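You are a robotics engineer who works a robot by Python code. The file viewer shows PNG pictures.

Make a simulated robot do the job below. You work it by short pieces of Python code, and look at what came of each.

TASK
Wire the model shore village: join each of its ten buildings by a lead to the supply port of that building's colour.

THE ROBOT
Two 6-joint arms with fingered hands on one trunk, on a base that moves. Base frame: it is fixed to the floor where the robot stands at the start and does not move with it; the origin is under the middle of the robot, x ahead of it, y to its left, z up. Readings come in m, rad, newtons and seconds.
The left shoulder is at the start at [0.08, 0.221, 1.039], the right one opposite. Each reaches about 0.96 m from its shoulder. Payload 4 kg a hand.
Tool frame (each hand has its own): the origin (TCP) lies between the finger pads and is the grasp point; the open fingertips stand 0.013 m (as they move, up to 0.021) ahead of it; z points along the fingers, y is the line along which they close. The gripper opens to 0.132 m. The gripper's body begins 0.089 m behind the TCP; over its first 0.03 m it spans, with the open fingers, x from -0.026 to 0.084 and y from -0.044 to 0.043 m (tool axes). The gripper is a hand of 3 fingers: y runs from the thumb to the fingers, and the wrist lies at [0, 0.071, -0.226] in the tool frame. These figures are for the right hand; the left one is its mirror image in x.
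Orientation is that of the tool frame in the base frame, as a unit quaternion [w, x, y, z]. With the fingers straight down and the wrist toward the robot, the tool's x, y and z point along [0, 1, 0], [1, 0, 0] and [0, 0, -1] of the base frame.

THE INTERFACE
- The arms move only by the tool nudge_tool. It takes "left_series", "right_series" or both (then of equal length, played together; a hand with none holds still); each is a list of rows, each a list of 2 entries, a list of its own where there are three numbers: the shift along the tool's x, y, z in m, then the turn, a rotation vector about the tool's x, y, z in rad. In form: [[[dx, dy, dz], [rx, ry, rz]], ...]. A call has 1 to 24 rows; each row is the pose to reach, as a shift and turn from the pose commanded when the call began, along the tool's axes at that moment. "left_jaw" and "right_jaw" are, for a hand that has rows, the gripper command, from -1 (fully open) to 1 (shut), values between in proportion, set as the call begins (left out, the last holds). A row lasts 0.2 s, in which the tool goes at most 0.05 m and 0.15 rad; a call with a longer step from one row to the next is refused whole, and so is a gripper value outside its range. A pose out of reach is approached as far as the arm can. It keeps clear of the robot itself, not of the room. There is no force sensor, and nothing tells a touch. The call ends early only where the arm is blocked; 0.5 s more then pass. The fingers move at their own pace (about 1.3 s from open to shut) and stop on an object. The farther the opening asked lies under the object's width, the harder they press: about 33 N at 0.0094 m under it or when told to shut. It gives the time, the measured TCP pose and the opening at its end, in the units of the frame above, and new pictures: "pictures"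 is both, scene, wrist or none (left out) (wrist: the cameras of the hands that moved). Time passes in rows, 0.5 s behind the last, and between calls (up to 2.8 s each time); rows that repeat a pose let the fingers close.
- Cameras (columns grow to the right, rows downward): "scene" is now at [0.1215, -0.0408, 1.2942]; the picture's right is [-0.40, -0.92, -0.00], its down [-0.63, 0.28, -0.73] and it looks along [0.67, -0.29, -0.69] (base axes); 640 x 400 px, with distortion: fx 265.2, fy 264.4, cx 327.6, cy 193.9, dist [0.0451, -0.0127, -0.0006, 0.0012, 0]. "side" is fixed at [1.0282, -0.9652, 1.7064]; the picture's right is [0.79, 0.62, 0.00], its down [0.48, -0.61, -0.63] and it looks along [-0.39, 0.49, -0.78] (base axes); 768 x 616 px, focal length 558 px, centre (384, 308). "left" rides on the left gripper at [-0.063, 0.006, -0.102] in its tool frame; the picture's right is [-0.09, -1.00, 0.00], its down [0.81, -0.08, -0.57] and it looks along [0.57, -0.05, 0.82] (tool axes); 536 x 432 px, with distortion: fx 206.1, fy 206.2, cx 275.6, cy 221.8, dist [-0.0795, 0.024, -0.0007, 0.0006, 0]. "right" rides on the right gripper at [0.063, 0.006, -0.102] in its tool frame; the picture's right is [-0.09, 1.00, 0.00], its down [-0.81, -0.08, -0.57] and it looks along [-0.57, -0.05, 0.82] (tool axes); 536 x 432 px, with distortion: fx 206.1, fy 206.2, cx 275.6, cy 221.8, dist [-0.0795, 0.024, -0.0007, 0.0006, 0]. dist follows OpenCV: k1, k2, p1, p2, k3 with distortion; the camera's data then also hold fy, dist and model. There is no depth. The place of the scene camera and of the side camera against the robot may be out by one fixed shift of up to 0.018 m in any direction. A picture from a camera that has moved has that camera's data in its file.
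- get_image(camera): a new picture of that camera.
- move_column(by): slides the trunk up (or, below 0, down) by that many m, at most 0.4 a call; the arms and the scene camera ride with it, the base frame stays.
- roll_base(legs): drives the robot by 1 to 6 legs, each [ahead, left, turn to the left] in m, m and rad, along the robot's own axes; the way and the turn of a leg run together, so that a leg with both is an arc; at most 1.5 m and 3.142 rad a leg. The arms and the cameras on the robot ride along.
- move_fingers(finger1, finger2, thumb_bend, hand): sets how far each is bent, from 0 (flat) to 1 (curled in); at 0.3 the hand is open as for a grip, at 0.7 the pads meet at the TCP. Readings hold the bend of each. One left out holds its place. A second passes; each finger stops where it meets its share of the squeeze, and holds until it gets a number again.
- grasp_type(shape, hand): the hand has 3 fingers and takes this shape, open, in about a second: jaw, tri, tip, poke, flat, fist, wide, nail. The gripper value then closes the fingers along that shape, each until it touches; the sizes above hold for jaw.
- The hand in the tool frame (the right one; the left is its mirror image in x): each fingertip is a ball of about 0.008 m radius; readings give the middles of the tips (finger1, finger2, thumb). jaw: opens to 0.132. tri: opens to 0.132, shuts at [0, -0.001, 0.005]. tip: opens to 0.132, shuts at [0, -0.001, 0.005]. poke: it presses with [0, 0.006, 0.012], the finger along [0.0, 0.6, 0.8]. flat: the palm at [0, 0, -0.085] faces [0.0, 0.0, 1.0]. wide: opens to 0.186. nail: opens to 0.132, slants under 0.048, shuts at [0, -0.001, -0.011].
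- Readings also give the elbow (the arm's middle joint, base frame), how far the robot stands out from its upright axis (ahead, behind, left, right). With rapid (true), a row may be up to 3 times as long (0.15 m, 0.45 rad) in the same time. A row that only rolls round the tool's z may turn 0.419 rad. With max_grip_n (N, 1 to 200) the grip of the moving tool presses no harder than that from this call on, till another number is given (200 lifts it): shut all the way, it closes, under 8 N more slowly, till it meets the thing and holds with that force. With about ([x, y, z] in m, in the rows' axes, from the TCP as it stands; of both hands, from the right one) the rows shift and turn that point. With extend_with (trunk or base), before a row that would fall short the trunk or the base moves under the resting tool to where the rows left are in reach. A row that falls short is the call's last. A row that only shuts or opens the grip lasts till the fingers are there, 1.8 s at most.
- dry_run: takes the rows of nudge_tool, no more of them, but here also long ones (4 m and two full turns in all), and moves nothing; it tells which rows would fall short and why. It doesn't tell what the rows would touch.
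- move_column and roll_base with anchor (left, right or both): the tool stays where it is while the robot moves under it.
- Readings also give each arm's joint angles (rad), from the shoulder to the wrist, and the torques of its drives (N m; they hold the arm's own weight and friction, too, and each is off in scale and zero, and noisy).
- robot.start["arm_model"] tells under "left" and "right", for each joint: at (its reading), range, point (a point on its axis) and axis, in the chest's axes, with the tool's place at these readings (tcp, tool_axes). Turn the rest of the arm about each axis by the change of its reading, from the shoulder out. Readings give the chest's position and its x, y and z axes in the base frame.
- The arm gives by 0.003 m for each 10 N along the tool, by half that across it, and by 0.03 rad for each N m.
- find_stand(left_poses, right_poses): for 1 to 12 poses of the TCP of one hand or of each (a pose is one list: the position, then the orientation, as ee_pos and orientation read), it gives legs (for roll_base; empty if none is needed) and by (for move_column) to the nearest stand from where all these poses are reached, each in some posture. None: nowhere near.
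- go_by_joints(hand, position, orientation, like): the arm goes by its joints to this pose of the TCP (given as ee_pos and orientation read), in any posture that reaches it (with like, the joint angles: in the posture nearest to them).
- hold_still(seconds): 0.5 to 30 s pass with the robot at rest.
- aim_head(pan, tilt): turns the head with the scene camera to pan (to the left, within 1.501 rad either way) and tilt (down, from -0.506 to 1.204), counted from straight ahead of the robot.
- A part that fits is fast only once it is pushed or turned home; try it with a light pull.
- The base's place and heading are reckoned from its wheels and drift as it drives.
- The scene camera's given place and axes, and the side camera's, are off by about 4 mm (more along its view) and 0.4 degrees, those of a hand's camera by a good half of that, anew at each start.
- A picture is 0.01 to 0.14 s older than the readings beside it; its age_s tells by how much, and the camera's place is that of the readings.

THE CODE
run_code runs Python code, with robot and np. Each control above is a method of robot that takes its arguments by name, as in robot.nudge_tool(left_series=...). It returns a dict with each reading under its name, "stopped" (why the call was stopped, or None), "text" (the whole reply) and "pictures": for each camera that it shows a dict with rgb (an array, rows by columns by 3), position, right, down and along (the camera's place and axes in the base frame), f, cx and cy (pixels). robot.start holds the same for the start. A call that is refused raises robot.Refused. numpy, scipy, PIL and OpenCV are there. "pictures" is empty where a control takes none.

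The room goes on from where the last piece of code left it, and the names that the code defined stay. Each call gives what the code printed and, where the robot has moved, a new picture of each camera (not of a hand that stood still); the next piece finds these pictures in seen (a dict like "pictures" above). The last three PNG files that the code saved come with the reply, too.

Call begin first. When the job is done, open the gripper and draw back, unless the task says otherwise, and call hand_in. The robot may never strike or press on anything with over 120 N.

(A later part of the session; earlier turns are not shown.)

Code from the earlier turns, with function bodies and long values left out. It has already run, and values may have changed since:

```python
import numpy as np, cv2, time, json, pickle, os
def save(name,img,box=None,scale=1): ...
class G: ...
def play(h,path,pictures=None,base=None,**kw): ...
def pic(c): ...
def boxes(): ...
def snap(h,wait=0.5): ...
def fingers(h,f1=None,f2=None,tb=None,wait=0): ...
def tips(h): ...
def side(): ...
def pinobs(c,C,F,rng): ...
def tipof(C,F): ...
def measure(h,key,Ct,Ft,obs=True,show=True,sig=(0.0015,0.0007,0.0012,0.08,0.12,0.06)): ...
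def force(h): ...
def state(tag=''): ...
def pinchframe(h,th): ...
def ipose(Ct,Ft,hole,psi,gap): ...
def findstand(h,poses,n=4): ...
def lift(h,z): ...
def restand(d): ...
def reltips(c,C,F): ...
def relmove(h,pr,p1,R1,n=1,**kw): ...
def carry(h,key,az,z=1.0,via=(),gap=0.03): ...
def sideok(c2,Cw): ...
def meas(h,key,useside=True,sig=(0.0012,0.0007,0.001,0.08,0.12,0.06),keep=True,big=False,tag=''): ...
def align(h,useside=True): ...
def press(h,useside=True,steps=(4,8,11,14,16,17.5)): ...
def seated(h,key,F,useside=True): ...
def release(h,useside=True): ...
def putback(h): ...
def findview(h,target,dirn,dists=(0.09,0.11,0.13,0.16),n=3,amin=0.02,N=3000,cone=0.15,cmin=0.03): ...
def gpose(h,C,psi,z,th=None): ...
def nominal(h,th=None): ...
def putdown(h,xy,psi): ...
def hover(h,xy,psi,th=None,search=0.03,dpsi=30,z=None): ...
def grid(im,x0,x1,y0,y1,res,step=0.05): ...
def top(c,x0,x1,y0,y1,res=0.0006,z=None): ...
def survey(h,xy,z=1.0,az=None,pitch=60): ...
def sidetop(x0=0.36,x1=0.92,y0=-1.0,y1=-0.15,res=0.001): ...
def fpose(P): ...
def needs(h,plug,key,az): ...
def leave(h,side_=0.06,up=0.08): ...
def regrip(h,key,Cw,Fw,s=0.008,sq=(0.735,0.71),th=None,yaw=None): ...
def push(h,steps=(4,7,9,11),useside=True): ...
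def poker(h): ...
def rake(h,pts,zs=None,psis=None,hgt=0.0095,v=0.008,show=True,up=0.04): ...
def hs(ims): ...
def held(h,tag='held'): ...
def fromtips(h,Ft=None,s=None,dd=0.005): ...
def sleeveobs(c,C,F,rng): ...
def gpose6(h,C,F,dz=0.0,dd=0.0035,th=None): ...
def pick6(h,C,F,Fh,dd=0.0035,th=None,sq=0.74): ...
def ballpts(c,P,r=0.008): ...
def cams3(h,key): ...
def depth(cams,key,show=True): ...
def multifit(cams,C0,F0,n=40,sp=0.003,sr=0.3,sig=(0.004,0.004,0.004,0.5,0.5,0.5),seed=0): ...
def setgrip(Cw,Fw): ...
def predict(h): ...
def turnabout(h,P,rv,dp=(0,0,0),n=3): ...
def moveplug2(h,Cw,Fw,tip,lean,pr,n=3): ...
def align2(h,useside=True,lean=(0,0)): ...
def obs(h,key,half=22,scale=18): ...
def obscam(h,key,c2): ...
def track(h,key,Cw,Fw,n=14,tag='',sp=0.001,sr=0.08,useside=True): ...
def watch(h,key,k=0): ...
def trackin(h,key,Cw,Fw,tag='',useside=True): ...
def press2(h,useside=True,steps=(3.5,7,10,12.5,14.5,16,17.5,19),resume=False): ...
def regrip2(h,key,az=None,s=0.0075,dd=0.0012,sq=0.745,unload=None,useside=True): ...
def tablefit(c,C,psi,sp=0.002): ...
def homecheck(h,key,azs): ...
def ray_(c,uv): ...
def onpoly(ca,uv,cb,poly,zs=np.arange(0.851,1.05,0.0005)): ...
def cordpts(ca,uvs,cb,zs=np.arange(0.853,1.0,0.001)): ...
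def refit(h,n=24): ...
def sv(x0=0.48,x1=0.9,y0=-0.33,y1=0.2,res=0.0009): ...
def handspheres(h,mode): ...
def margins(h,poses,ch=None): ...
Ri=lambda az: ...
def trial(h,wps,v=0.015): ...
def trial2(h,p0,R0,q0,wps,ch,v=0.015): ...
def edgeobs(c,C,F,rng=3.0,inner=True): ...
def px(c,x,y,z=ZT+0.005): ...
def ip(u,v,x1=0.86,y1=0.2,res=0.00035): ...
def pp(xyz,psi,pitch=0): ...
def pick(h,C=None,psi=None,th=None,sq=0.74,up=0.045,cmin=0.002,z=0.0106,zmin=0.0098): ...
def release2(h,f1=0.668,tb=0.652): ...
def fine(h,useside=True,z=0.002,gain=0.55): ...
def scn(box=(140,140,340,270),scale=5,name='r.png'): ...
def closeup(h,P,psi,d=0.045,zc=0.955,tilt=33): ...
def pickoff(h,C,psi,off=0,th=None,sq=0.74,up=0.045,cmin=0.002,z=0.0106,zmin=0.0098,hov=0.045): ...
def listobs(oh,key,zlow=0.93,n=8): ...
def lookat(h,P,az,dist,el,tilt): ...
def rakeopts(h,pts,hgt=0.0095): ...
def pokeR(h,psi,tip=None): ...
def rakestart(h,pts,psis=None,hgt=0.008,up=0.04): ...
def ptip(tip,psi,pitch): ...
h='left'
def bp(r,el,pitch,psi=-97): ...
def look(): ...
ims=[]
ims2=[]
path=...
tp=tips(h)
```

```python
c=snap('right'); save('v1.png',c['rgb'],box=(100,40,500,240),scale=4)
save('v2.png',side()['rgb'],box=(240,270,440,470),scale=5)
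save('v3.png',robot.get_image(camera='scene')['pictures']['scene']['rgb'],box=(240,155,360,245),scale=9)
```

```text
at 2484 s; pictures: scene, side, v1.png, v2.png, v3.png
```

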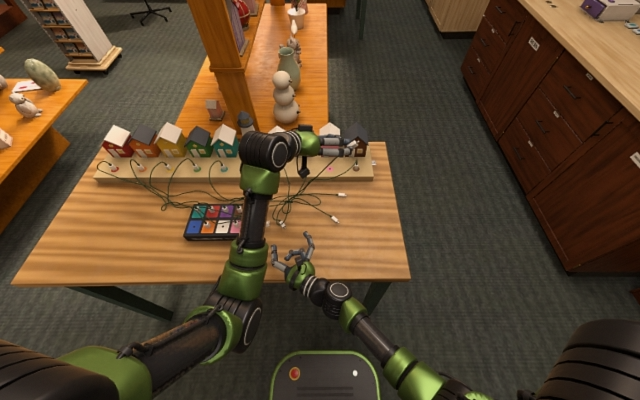

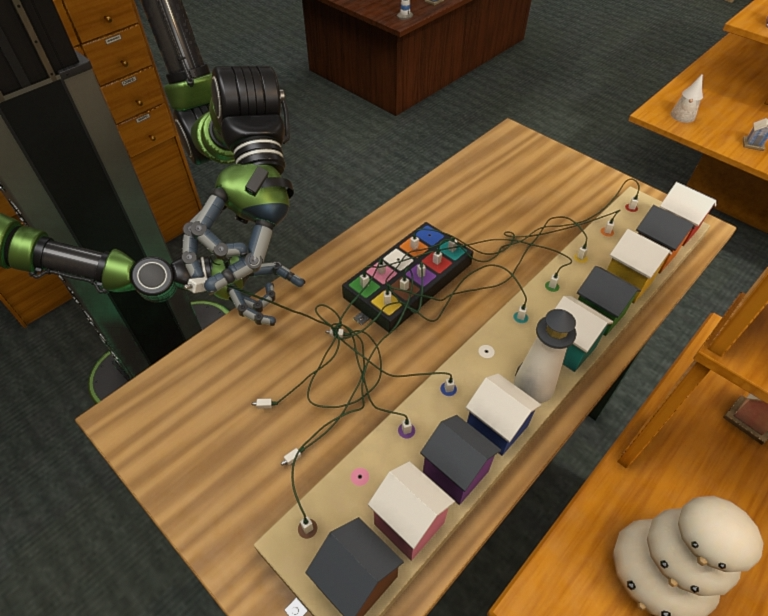

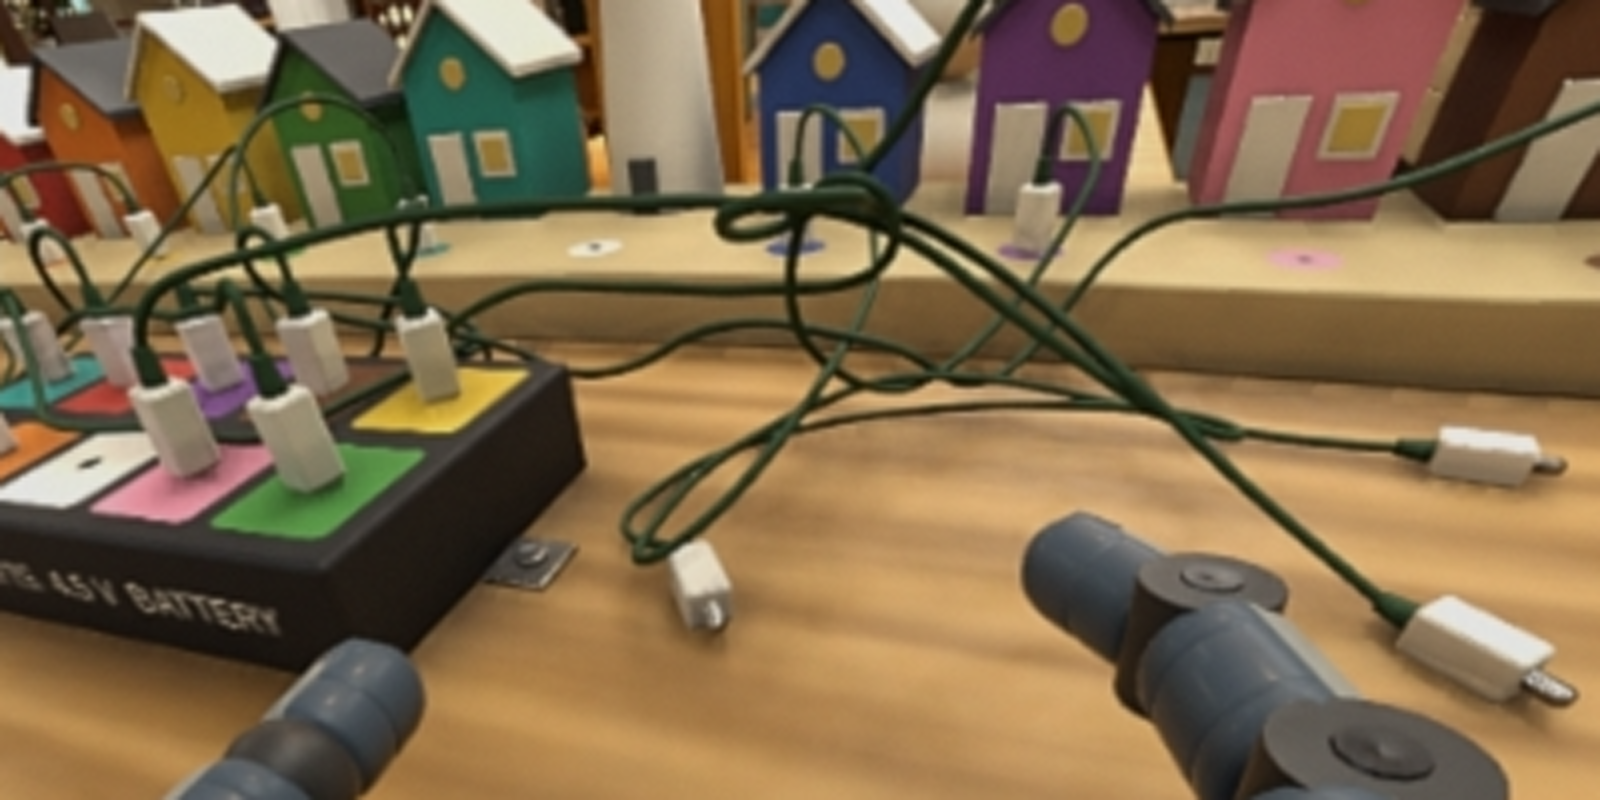

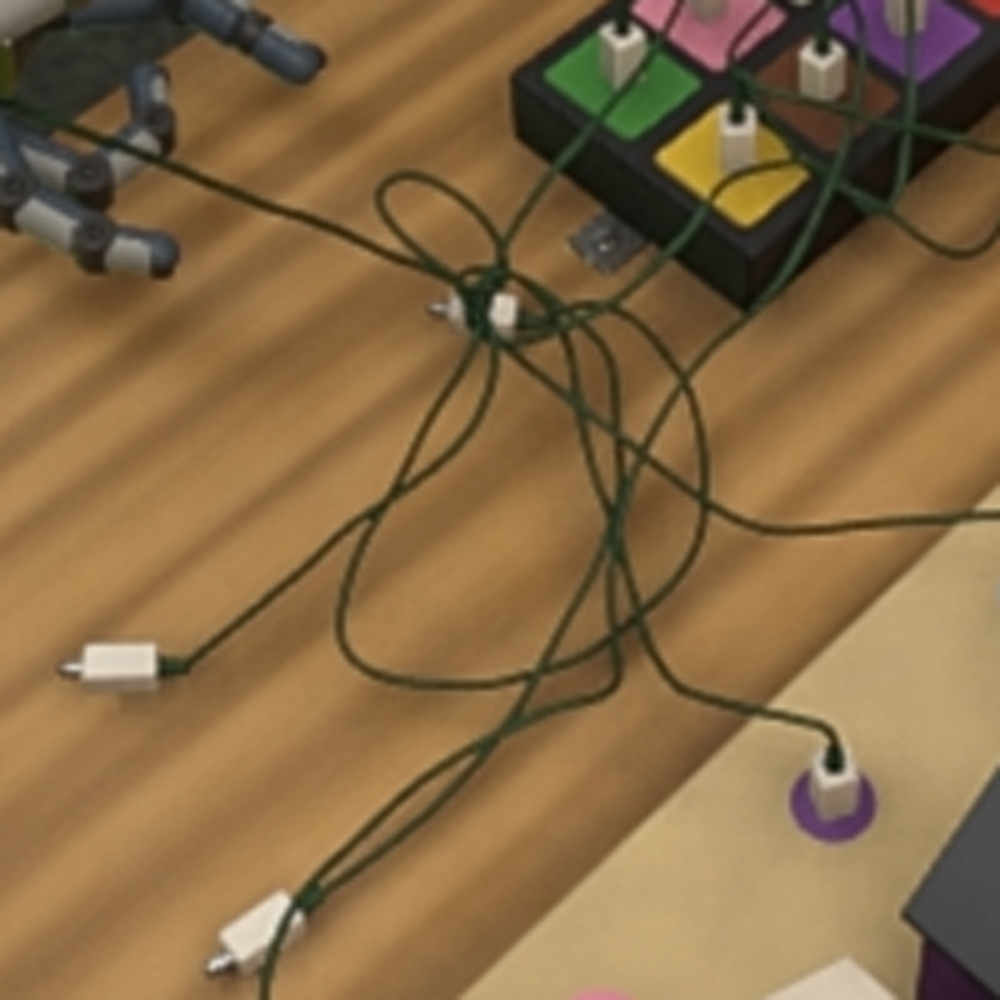

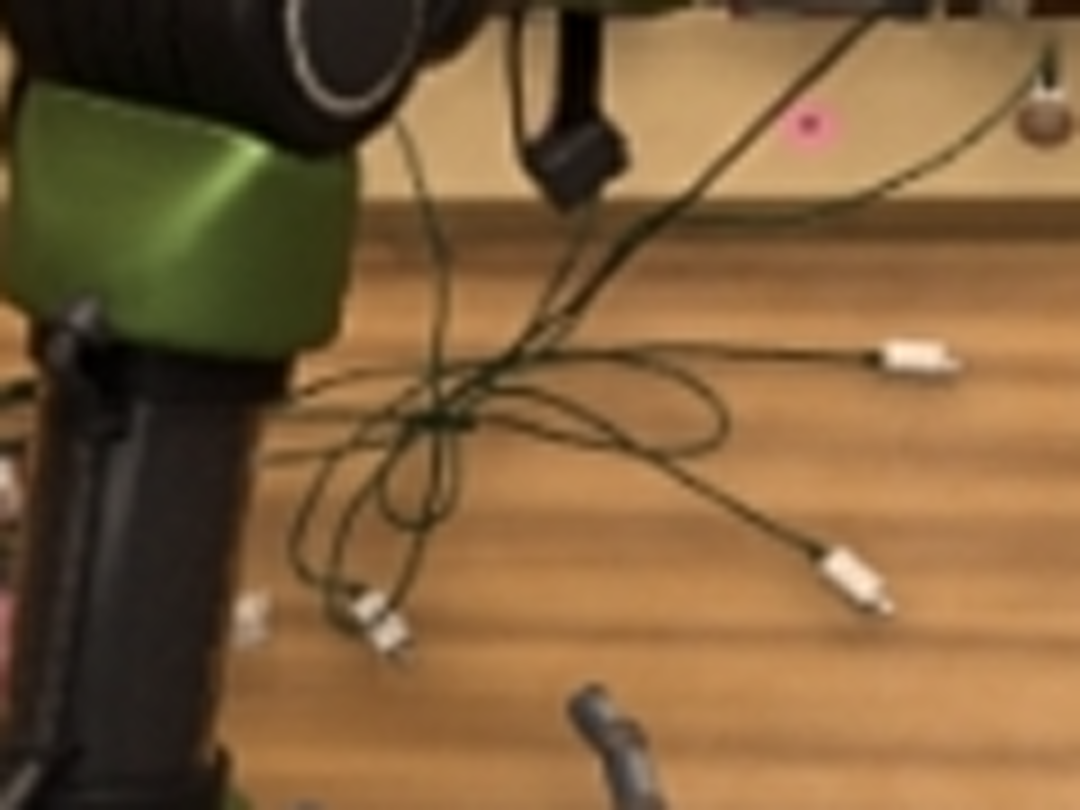

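```python
for psi in (-97,-90,-105):
    wps=[bp(0.39,45,-35,psi),bp(0.385,28,-22,psi),bp(0.42,25,-20,psi),bp(0.47,24,-20,psi),bp(0.52,24,-20,psi)]
    print(psi,margins(h,wps))
```

```text
-97 [0.71, 0.95, 0.95, 0.94, 0.94]
-90 [0.77, 0.96, 0.96, 0.97, 0.97]
-105 [0.65, 0.86, 0.93, 0.91, 0.89]
at 2484 s; pictures: none, as the robot has not moved
```

```python
ims=[]
def look(): 
    c=pic('right'); ims.append(cv2.resize(c['rgb'][50:230,150:500],None,fx=2.6,fy=2.6,interpolation=cv2.INTER_CUBIC))
for wps in ([bp(0.39,45,-35,-92),bp(0.385,30,-24,-92)],[bp(0.41,27,-22,-92)],[bp(0.43,26,-20,-92)],[bp(0.45,25,-20,-92)]):
    path,k=trial(h,wps,v=0.008); assert k['a']>0.02 and k['c'][0]>0.02,k; play(h,path); look()
save('v1.png',np.vstack([np.hstack(ims[:2]),np.hstack(ims[2:])])); im=refit(h); save('p.png',im)
```

```text
refit [19.5, 19.4, 19.4, 19.4, 19.3] [-1.1  0.3 -0.4] [-1.   0.1  1.8] tips [[-4.5, 12.2, -4.4], [-5.3, -12.3, -4.8]]
at 2495 s; pictures: scene, left, side, v1.png, p.png
```

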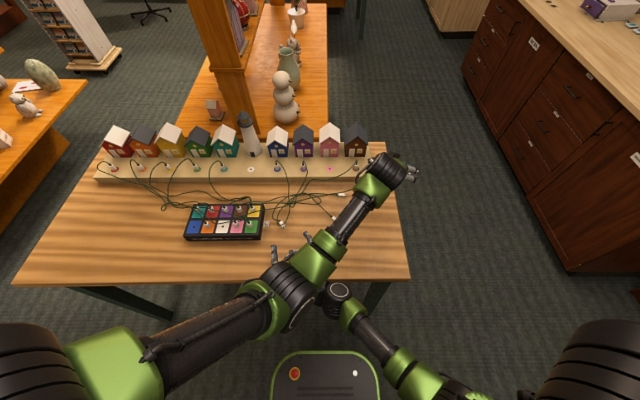

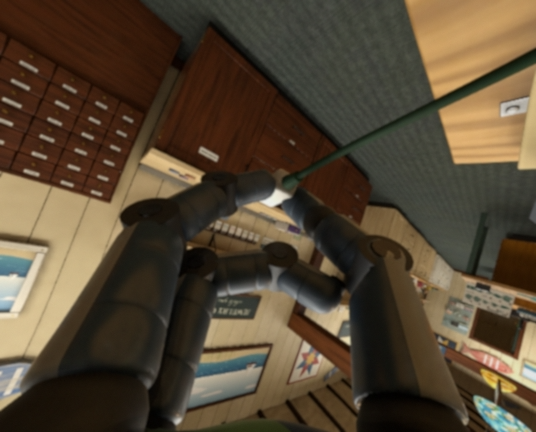

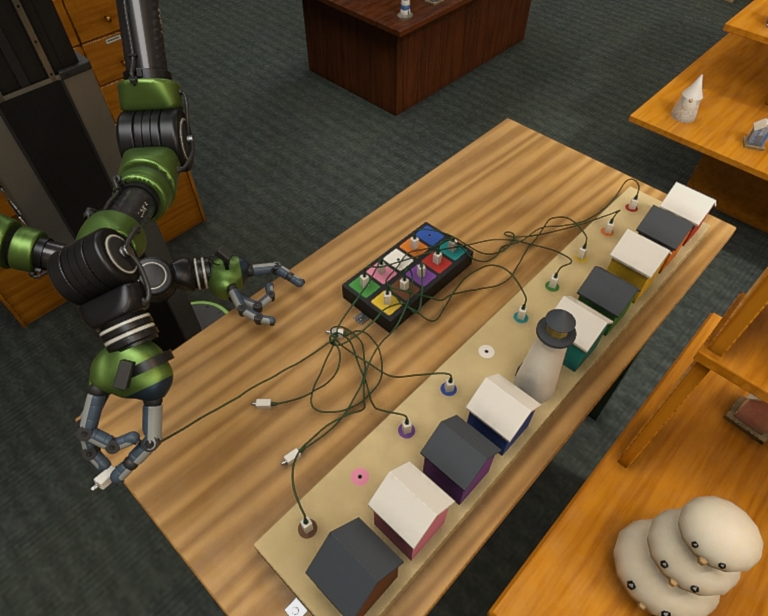

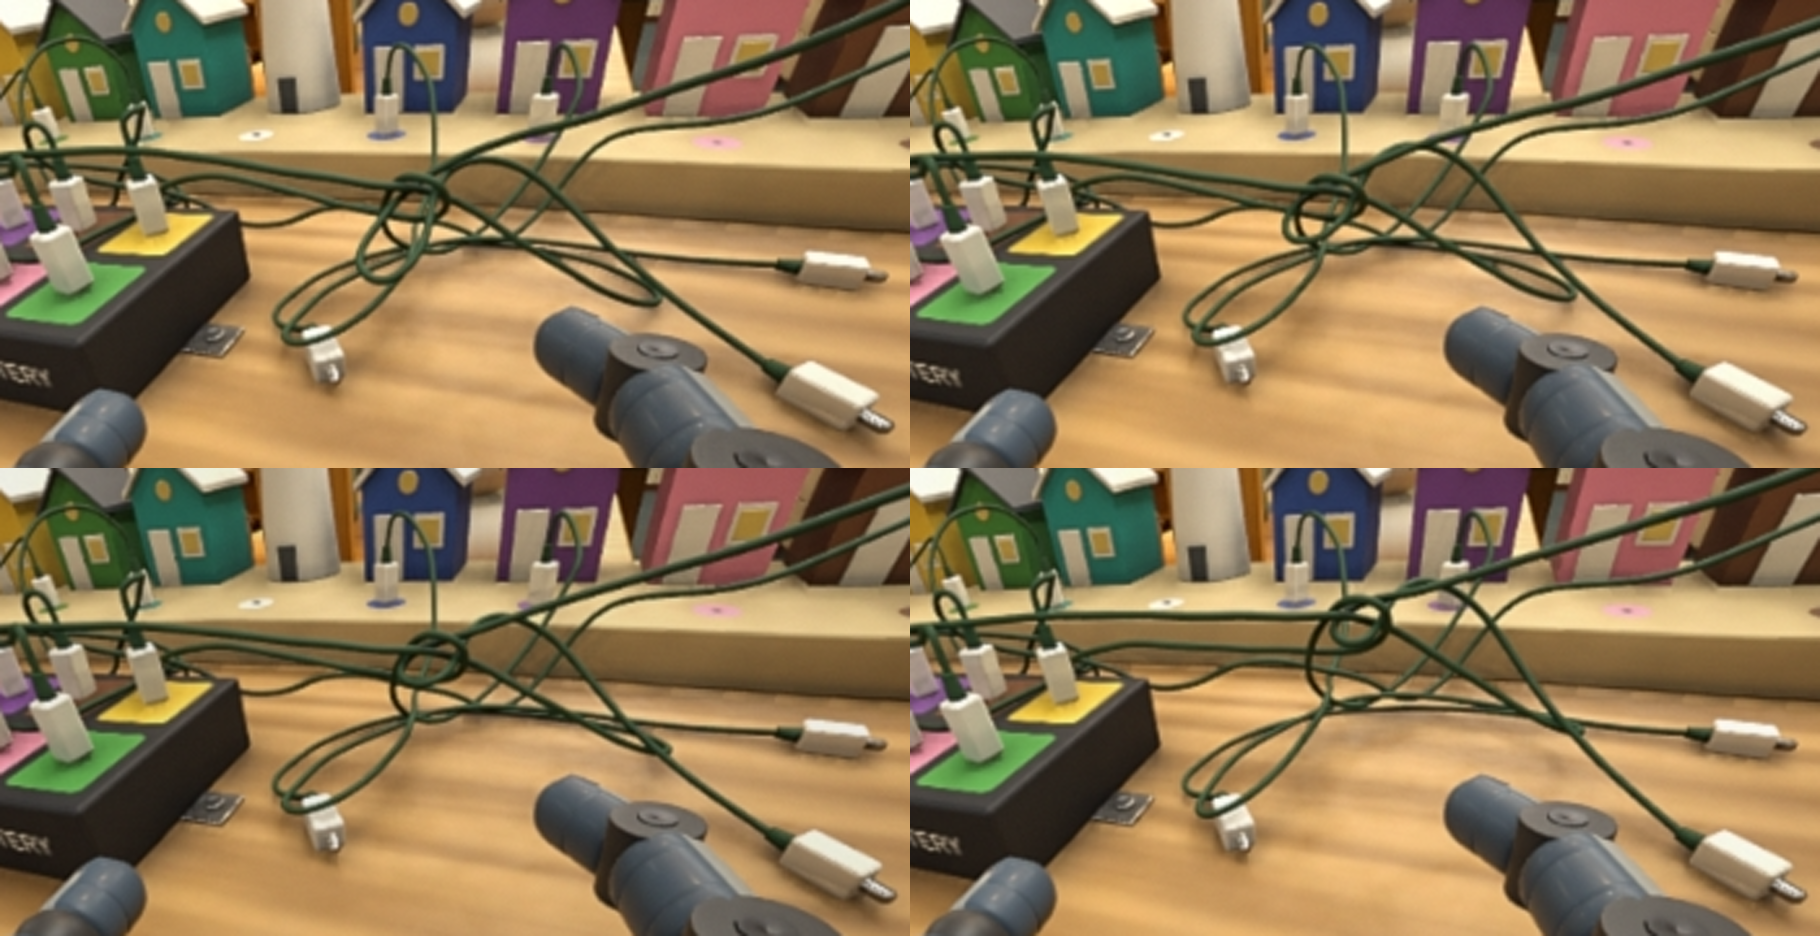

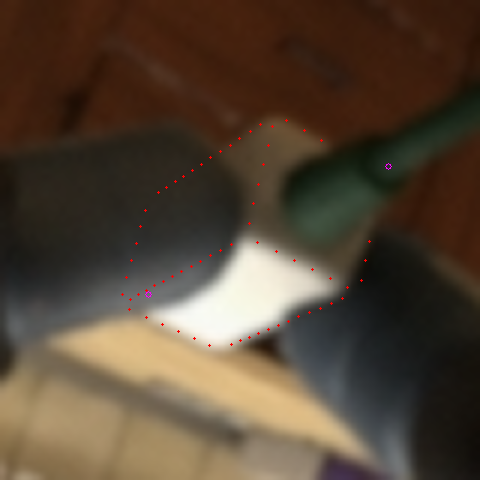

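```python
ims=[]
def look(): 
    c=pic('right'); ims.append(cv2.resize(c['rgb'][60:180,120:420],None,fx=3.2,fy=3.2,interpolation=cv2.INTER_CUBIC))
for r_ in (0.46,0.47,0.48,0.49):
    path,k=trial(h,[bp(r_,23.5,-20,-92)],v=0.005); assert k['a']>0.02 and k['c'][0]>0.02,k; play(h,path); look()
save('v1.png',np.vstack([np.hstack(ims[:2]),np.hstack(ims[2:])])); im=refit(h); save('p.png',im)
```

```text
refit [18.8, 18.8, 18.7, 18.7, 18.7] [-0.6  0.2 -0.2] [-1.8  1.1  2.6] tips [[-4.7, 12.5, -4.5], [-5.8, -12.1, -5.3]]
at 2501 s; pictures: scene, left, side, v1.png, p.png
```

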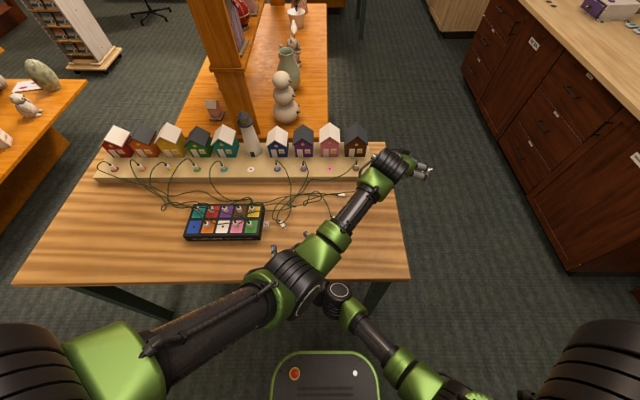

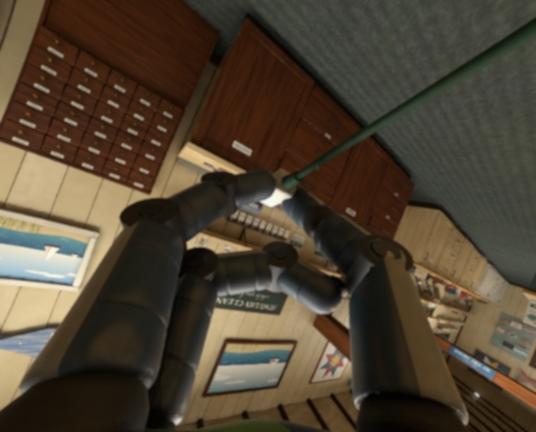

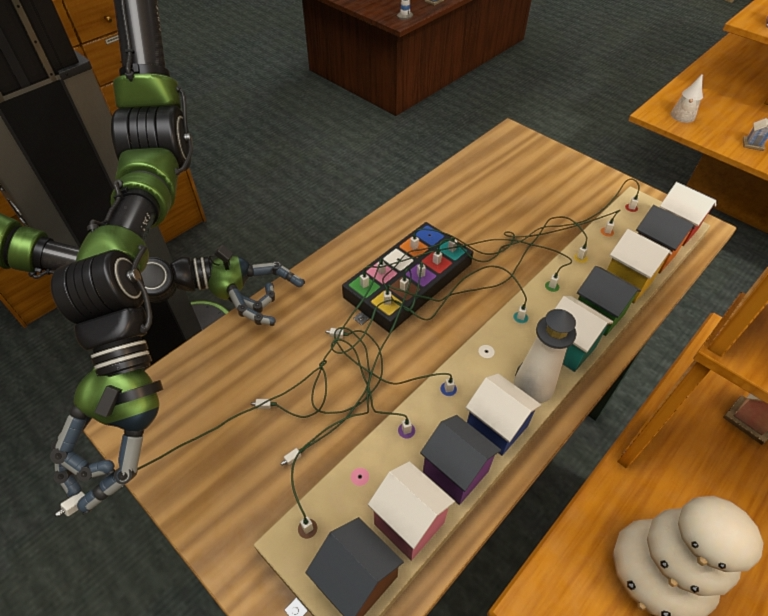

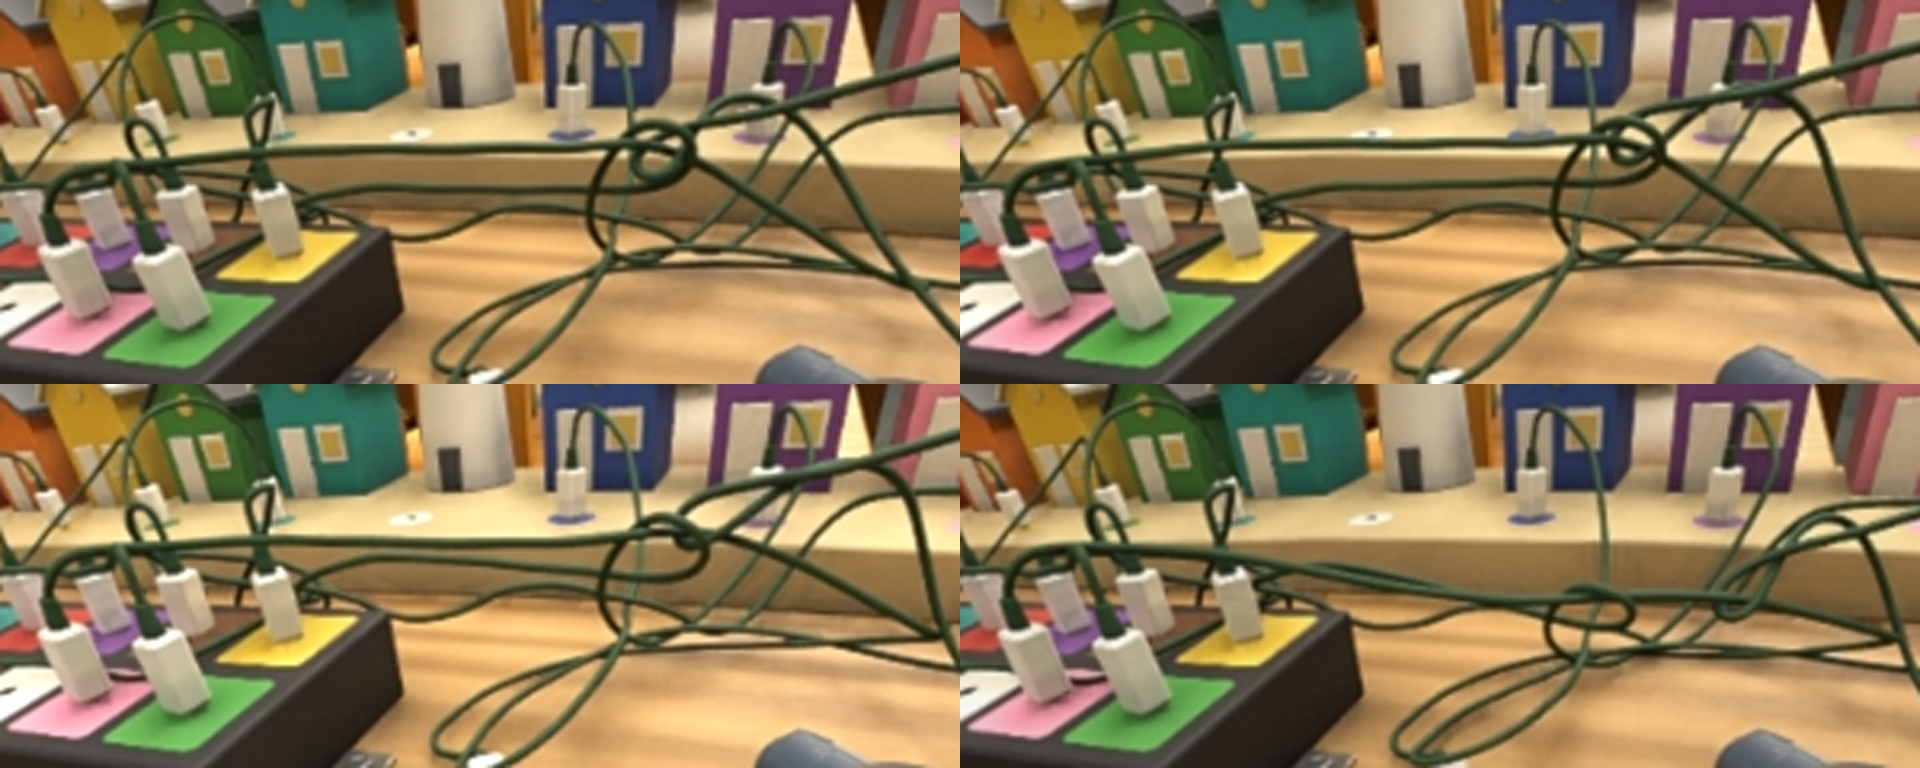

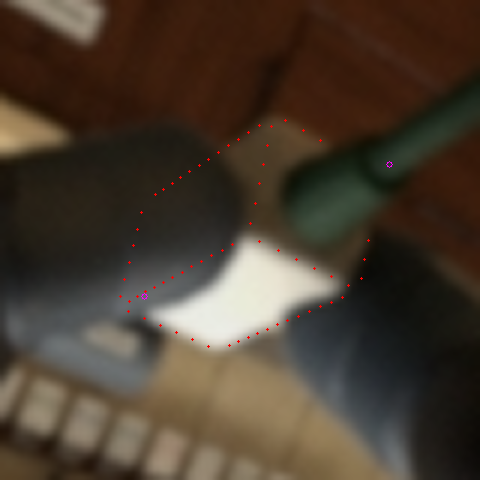

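```python
c=snap('right'); save('v1.png',c['rgb'],box=(220,60,536,240),scale=4)
save('v2.png',side()['rgb'],box=(230,290,410,470),scale=5)
W=[pp((0.66,-0.96,1.12),-80,-30),pp((0.72,-0.87,1.21),-65,-40),pp((0.75,-0.76,1.27),-50,-50),pp((0.76,-0.66,1.32),-40,-55),pp((0.76,-0.62,1.40),-40,-55),pp((0.76,-0.58,1.47),-40,-55),pp((0.76,-0.56,1.53),-40,-55)]
print(margins(h,W)); print(trial(h,W,v=0.02)[1]); print(boxes()[:0],[ (n,np.round(lo,2),np.round(hi,2)) for n,lo,hi in boxes() if n[0] not in 'SH'])
```

```text
[1.04, 0.94, 0.77, 0.62, 0.53, 0.5, 0.38]
{'m': 0.384, 'c': (0.1686, 'houses', 18), 'a': 0.115, 'q': array([-0.059 ,  0.8512,  0.    ,  2.0434, -0.2948, -1.6228, -1.0866])}
[] [('table', array([-0.42, -0.61,  0.81]), array([0.21, 0.65, 0.85])), ('base', array([-0.04, -0.54,  0.85]), array([0.15, 0.54, 0.89])), ('houses', array([ 0.04, -0.53,  0.85]), array([0.14, 0.53, 1.  ])), ('light', array([ 0.04, -0.09,  0.85]), array([ 0.13, -0.01,  1.09])), ('supply', array([-0.29, -0.13,  0.85]), array([-0.17,  0.13,  0.89]))]
at 2501 s; pictures: scene, side, v1.png, v2.png
```

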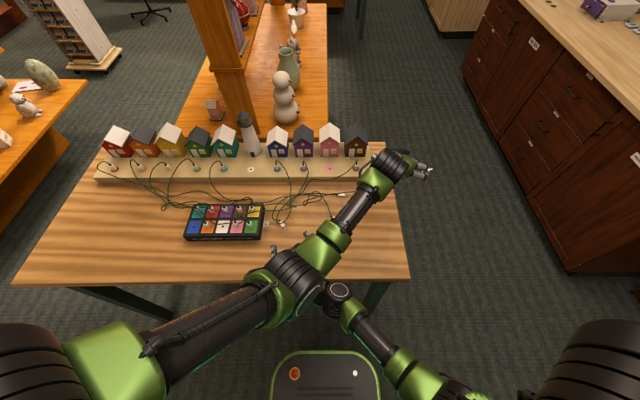

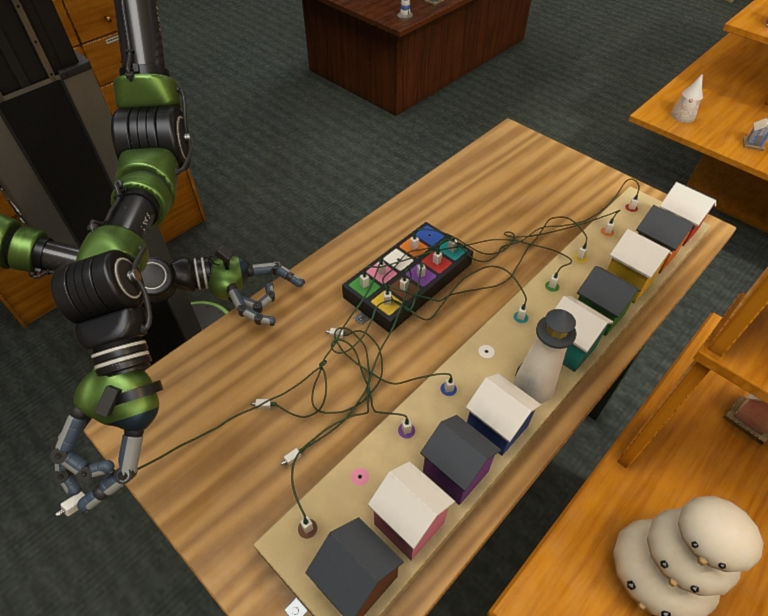

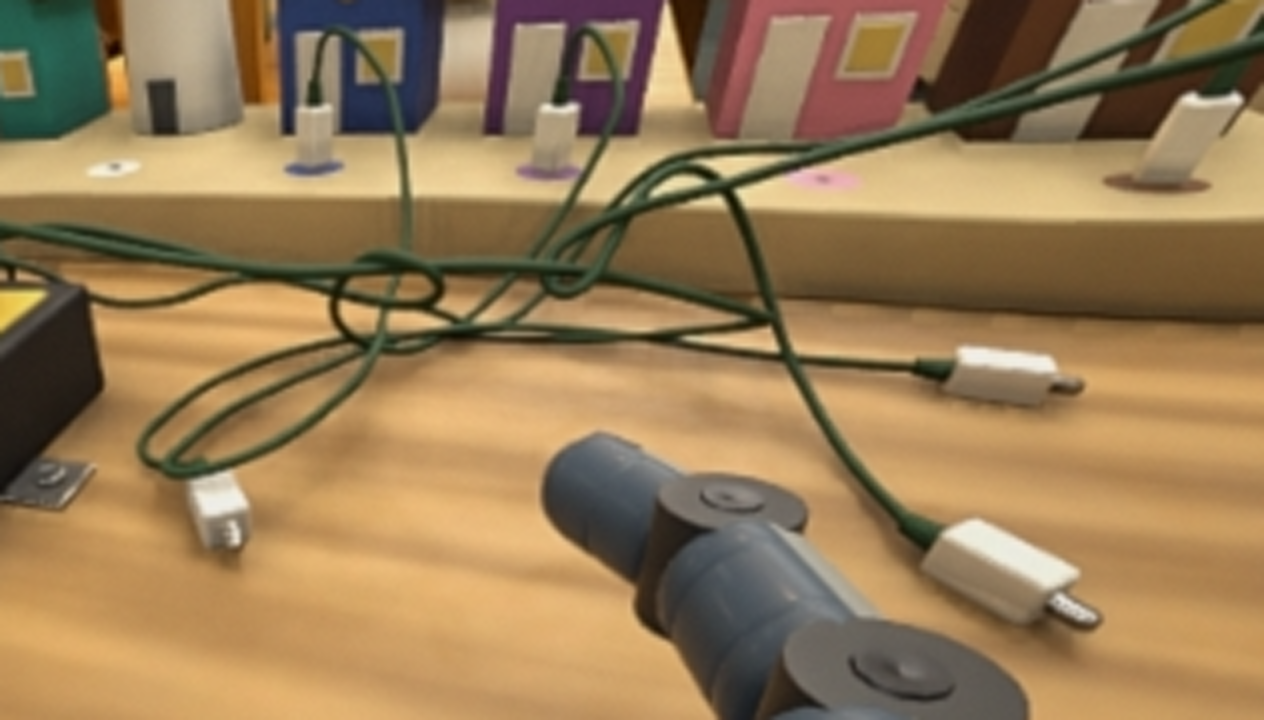

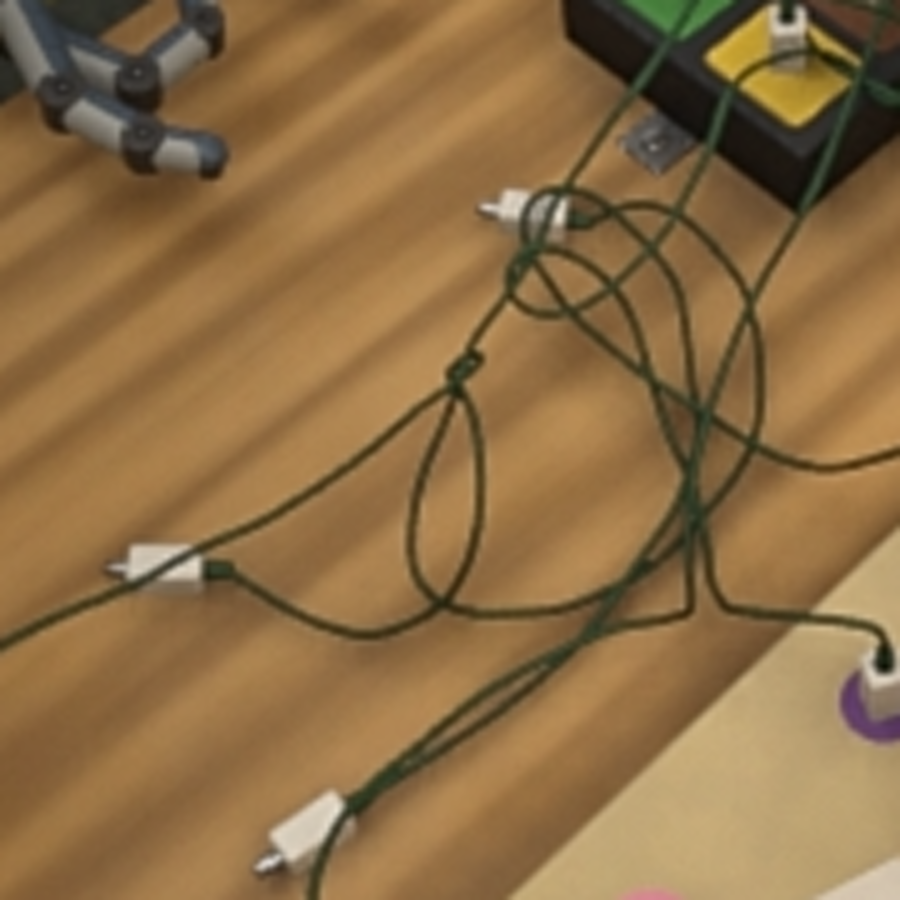

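```python
ims=[]
def look(): 
    c=pic('right'); ims.append(cv2.resize(c['rgb'][20:230,200:520],None,fx=2.2,fy=2.2,interpolation=cv2.INTER_CUBIC))
for wps in (W[:2],W[2:3],W[3:4],W[4:5]):
    path,k=trial(h,wps,v=0.012); assert k['a']>0.02 and k['c'][0]>0.02,k; play(h,path); look()
save('v1.png',np.vstack([np.hstack(ims[:2]),np.hstack(ims[2:])]))
```

```text
at 2514 s; pictures: scene, left, side, v1.png
```

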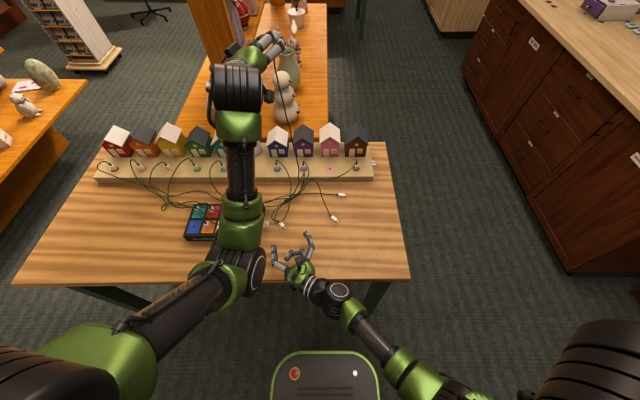

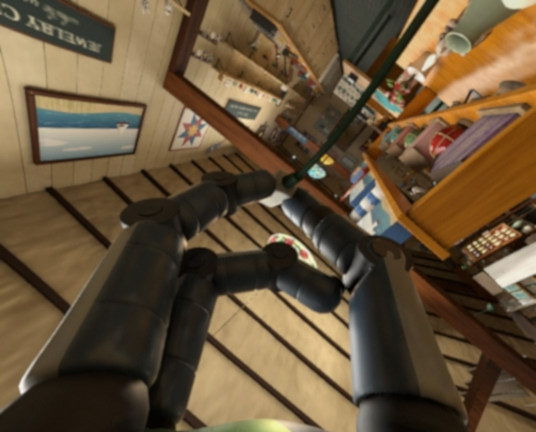

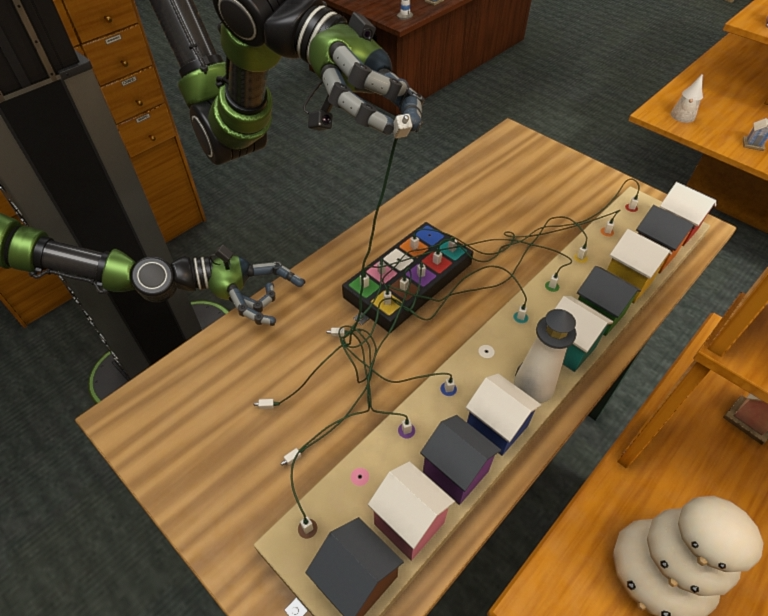

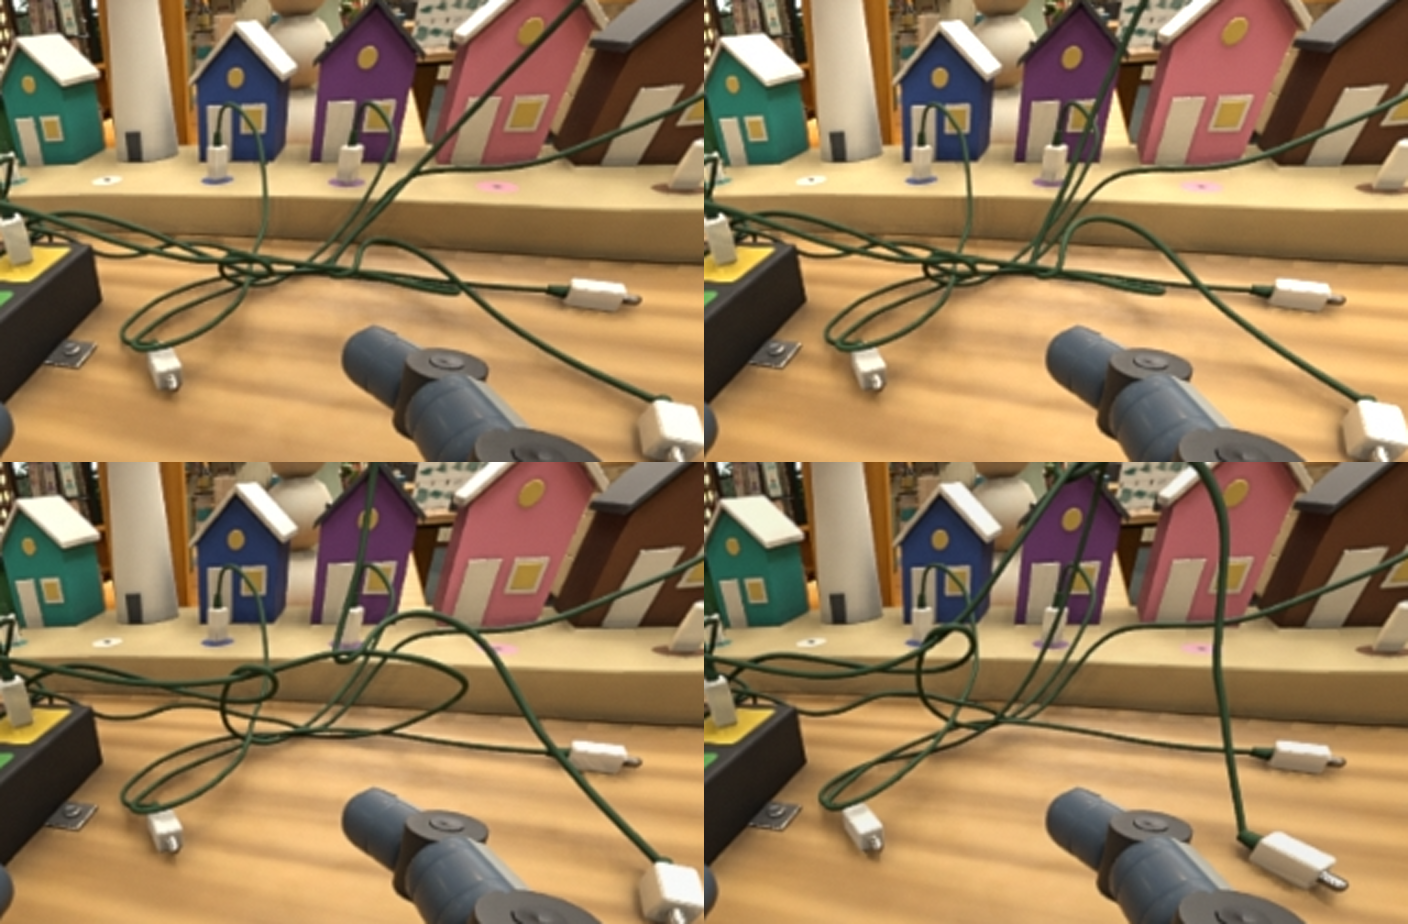

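```python
c=lookat('right',(0.64,-0.64,0.95),10,0.32,10,-5)
if c is None: c=snap('right')
save('v1.png',c['rgb'],box=(130,0,480,290),scale=4)
save('v2.png',side()['rgb'],box=(240,280,440,480),scale=5)
```

```text
[ 0.435 -0.67   0.951]
at 2516 s; pictures: scene, right, side, v1.png, v2.png
```

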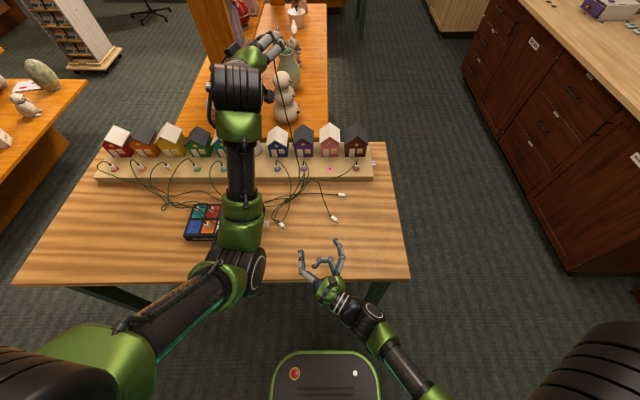

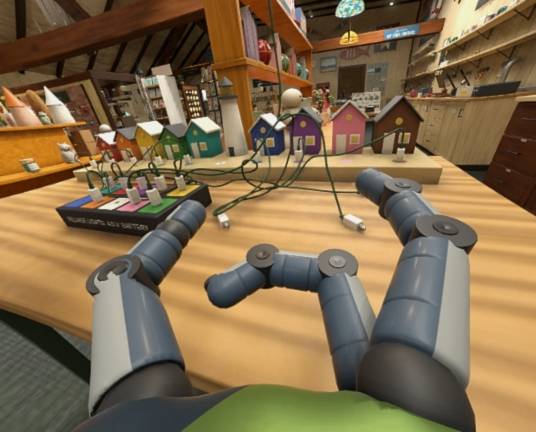

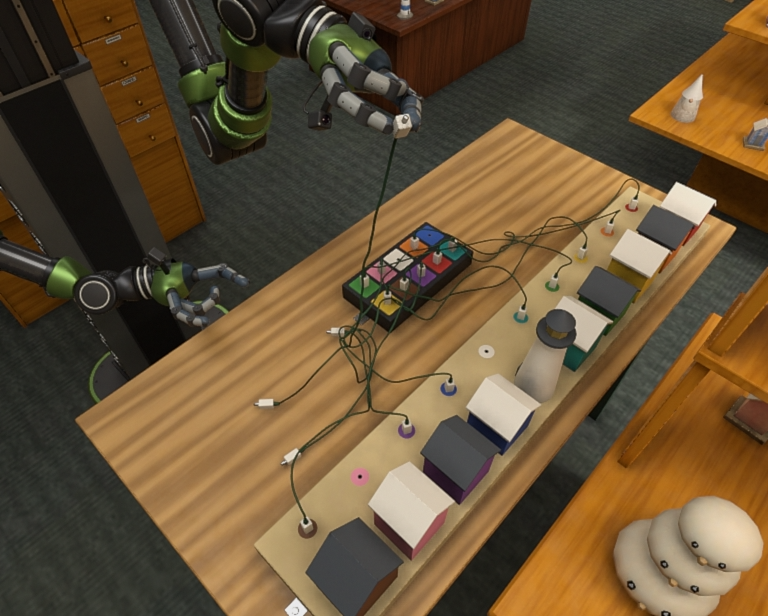

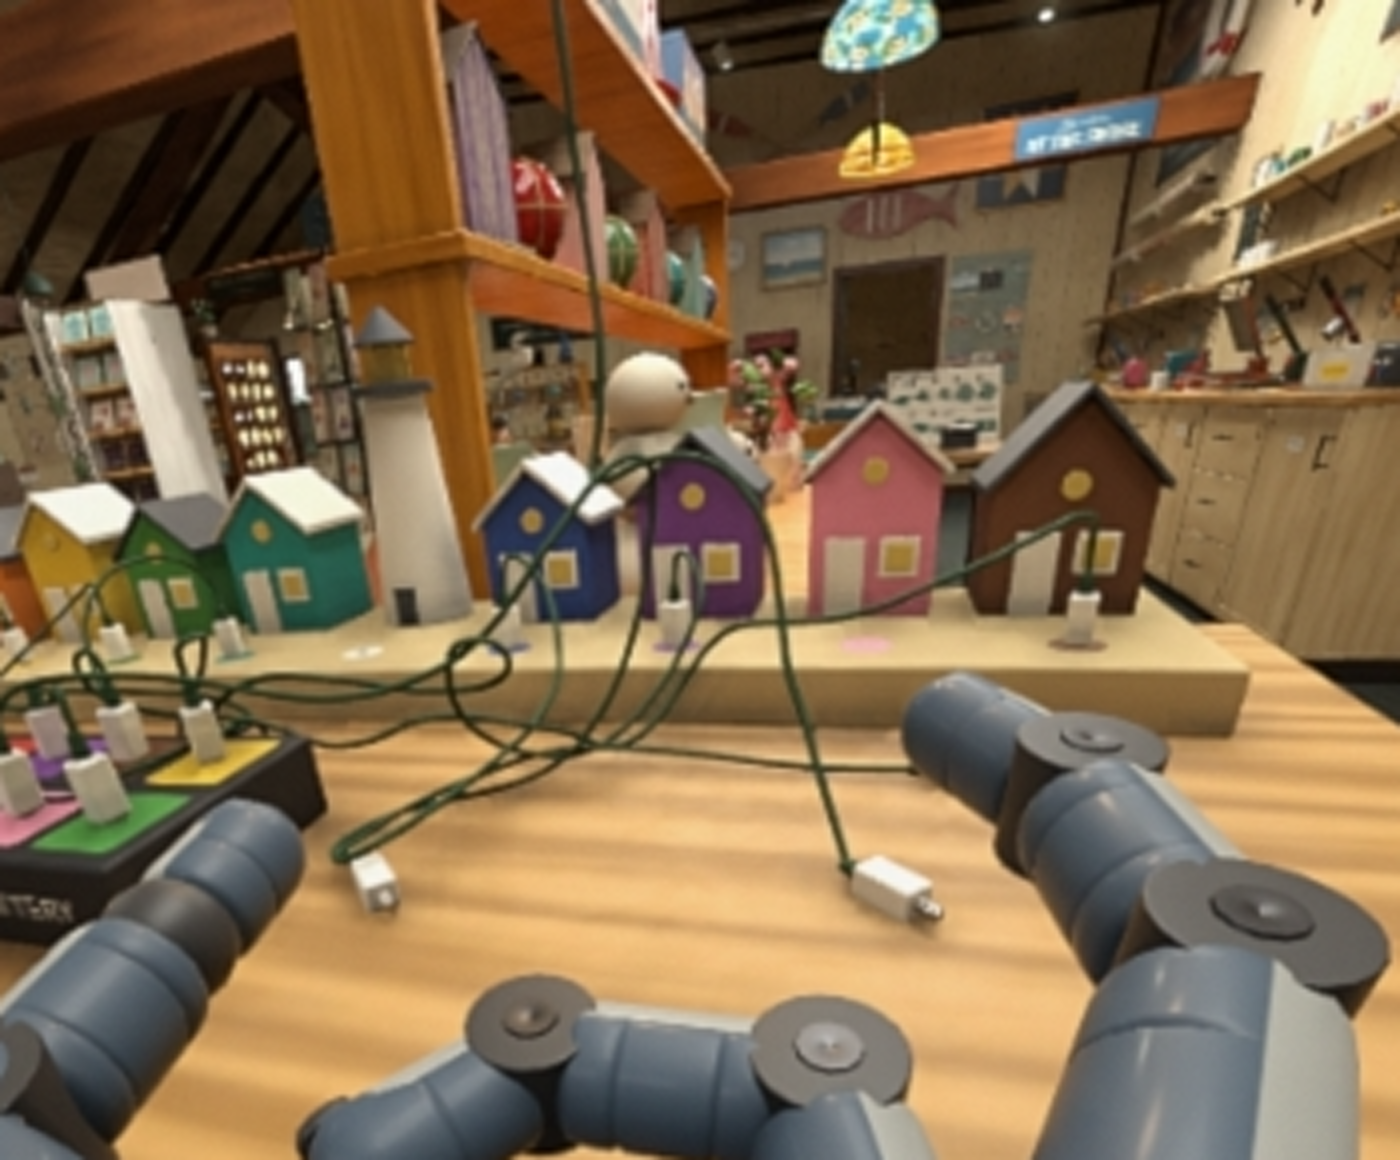

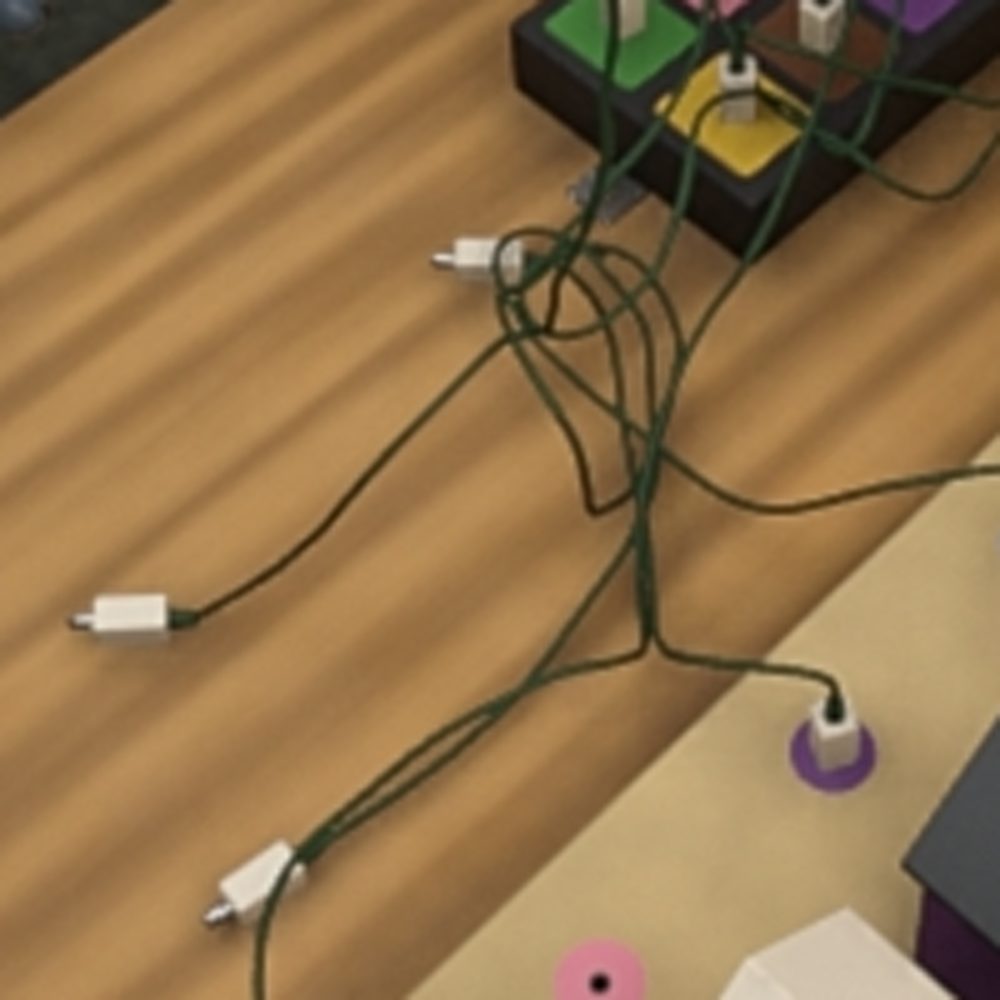

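```python
ims=[]
def look(): 
    c=pic('right'); ims.append(cv2.resize(c['rgb'][50:245,170:410],None,fx=2.7,fy=2.7,interpolation=cv2.INTER_CUBIC))
for z in (1.425,1.45,1.475):
    path,k=trial(h,[pp((0.76,-0.63,z),-40,-55)],v=0.006); assert k['a']>0.02 and k['c'][0]>0.02,k; play(h,path); look()
save('v1.png',np.hstack(ims))
```

```text
at 2523 s; pictures: scene, left, side, v1.png
```

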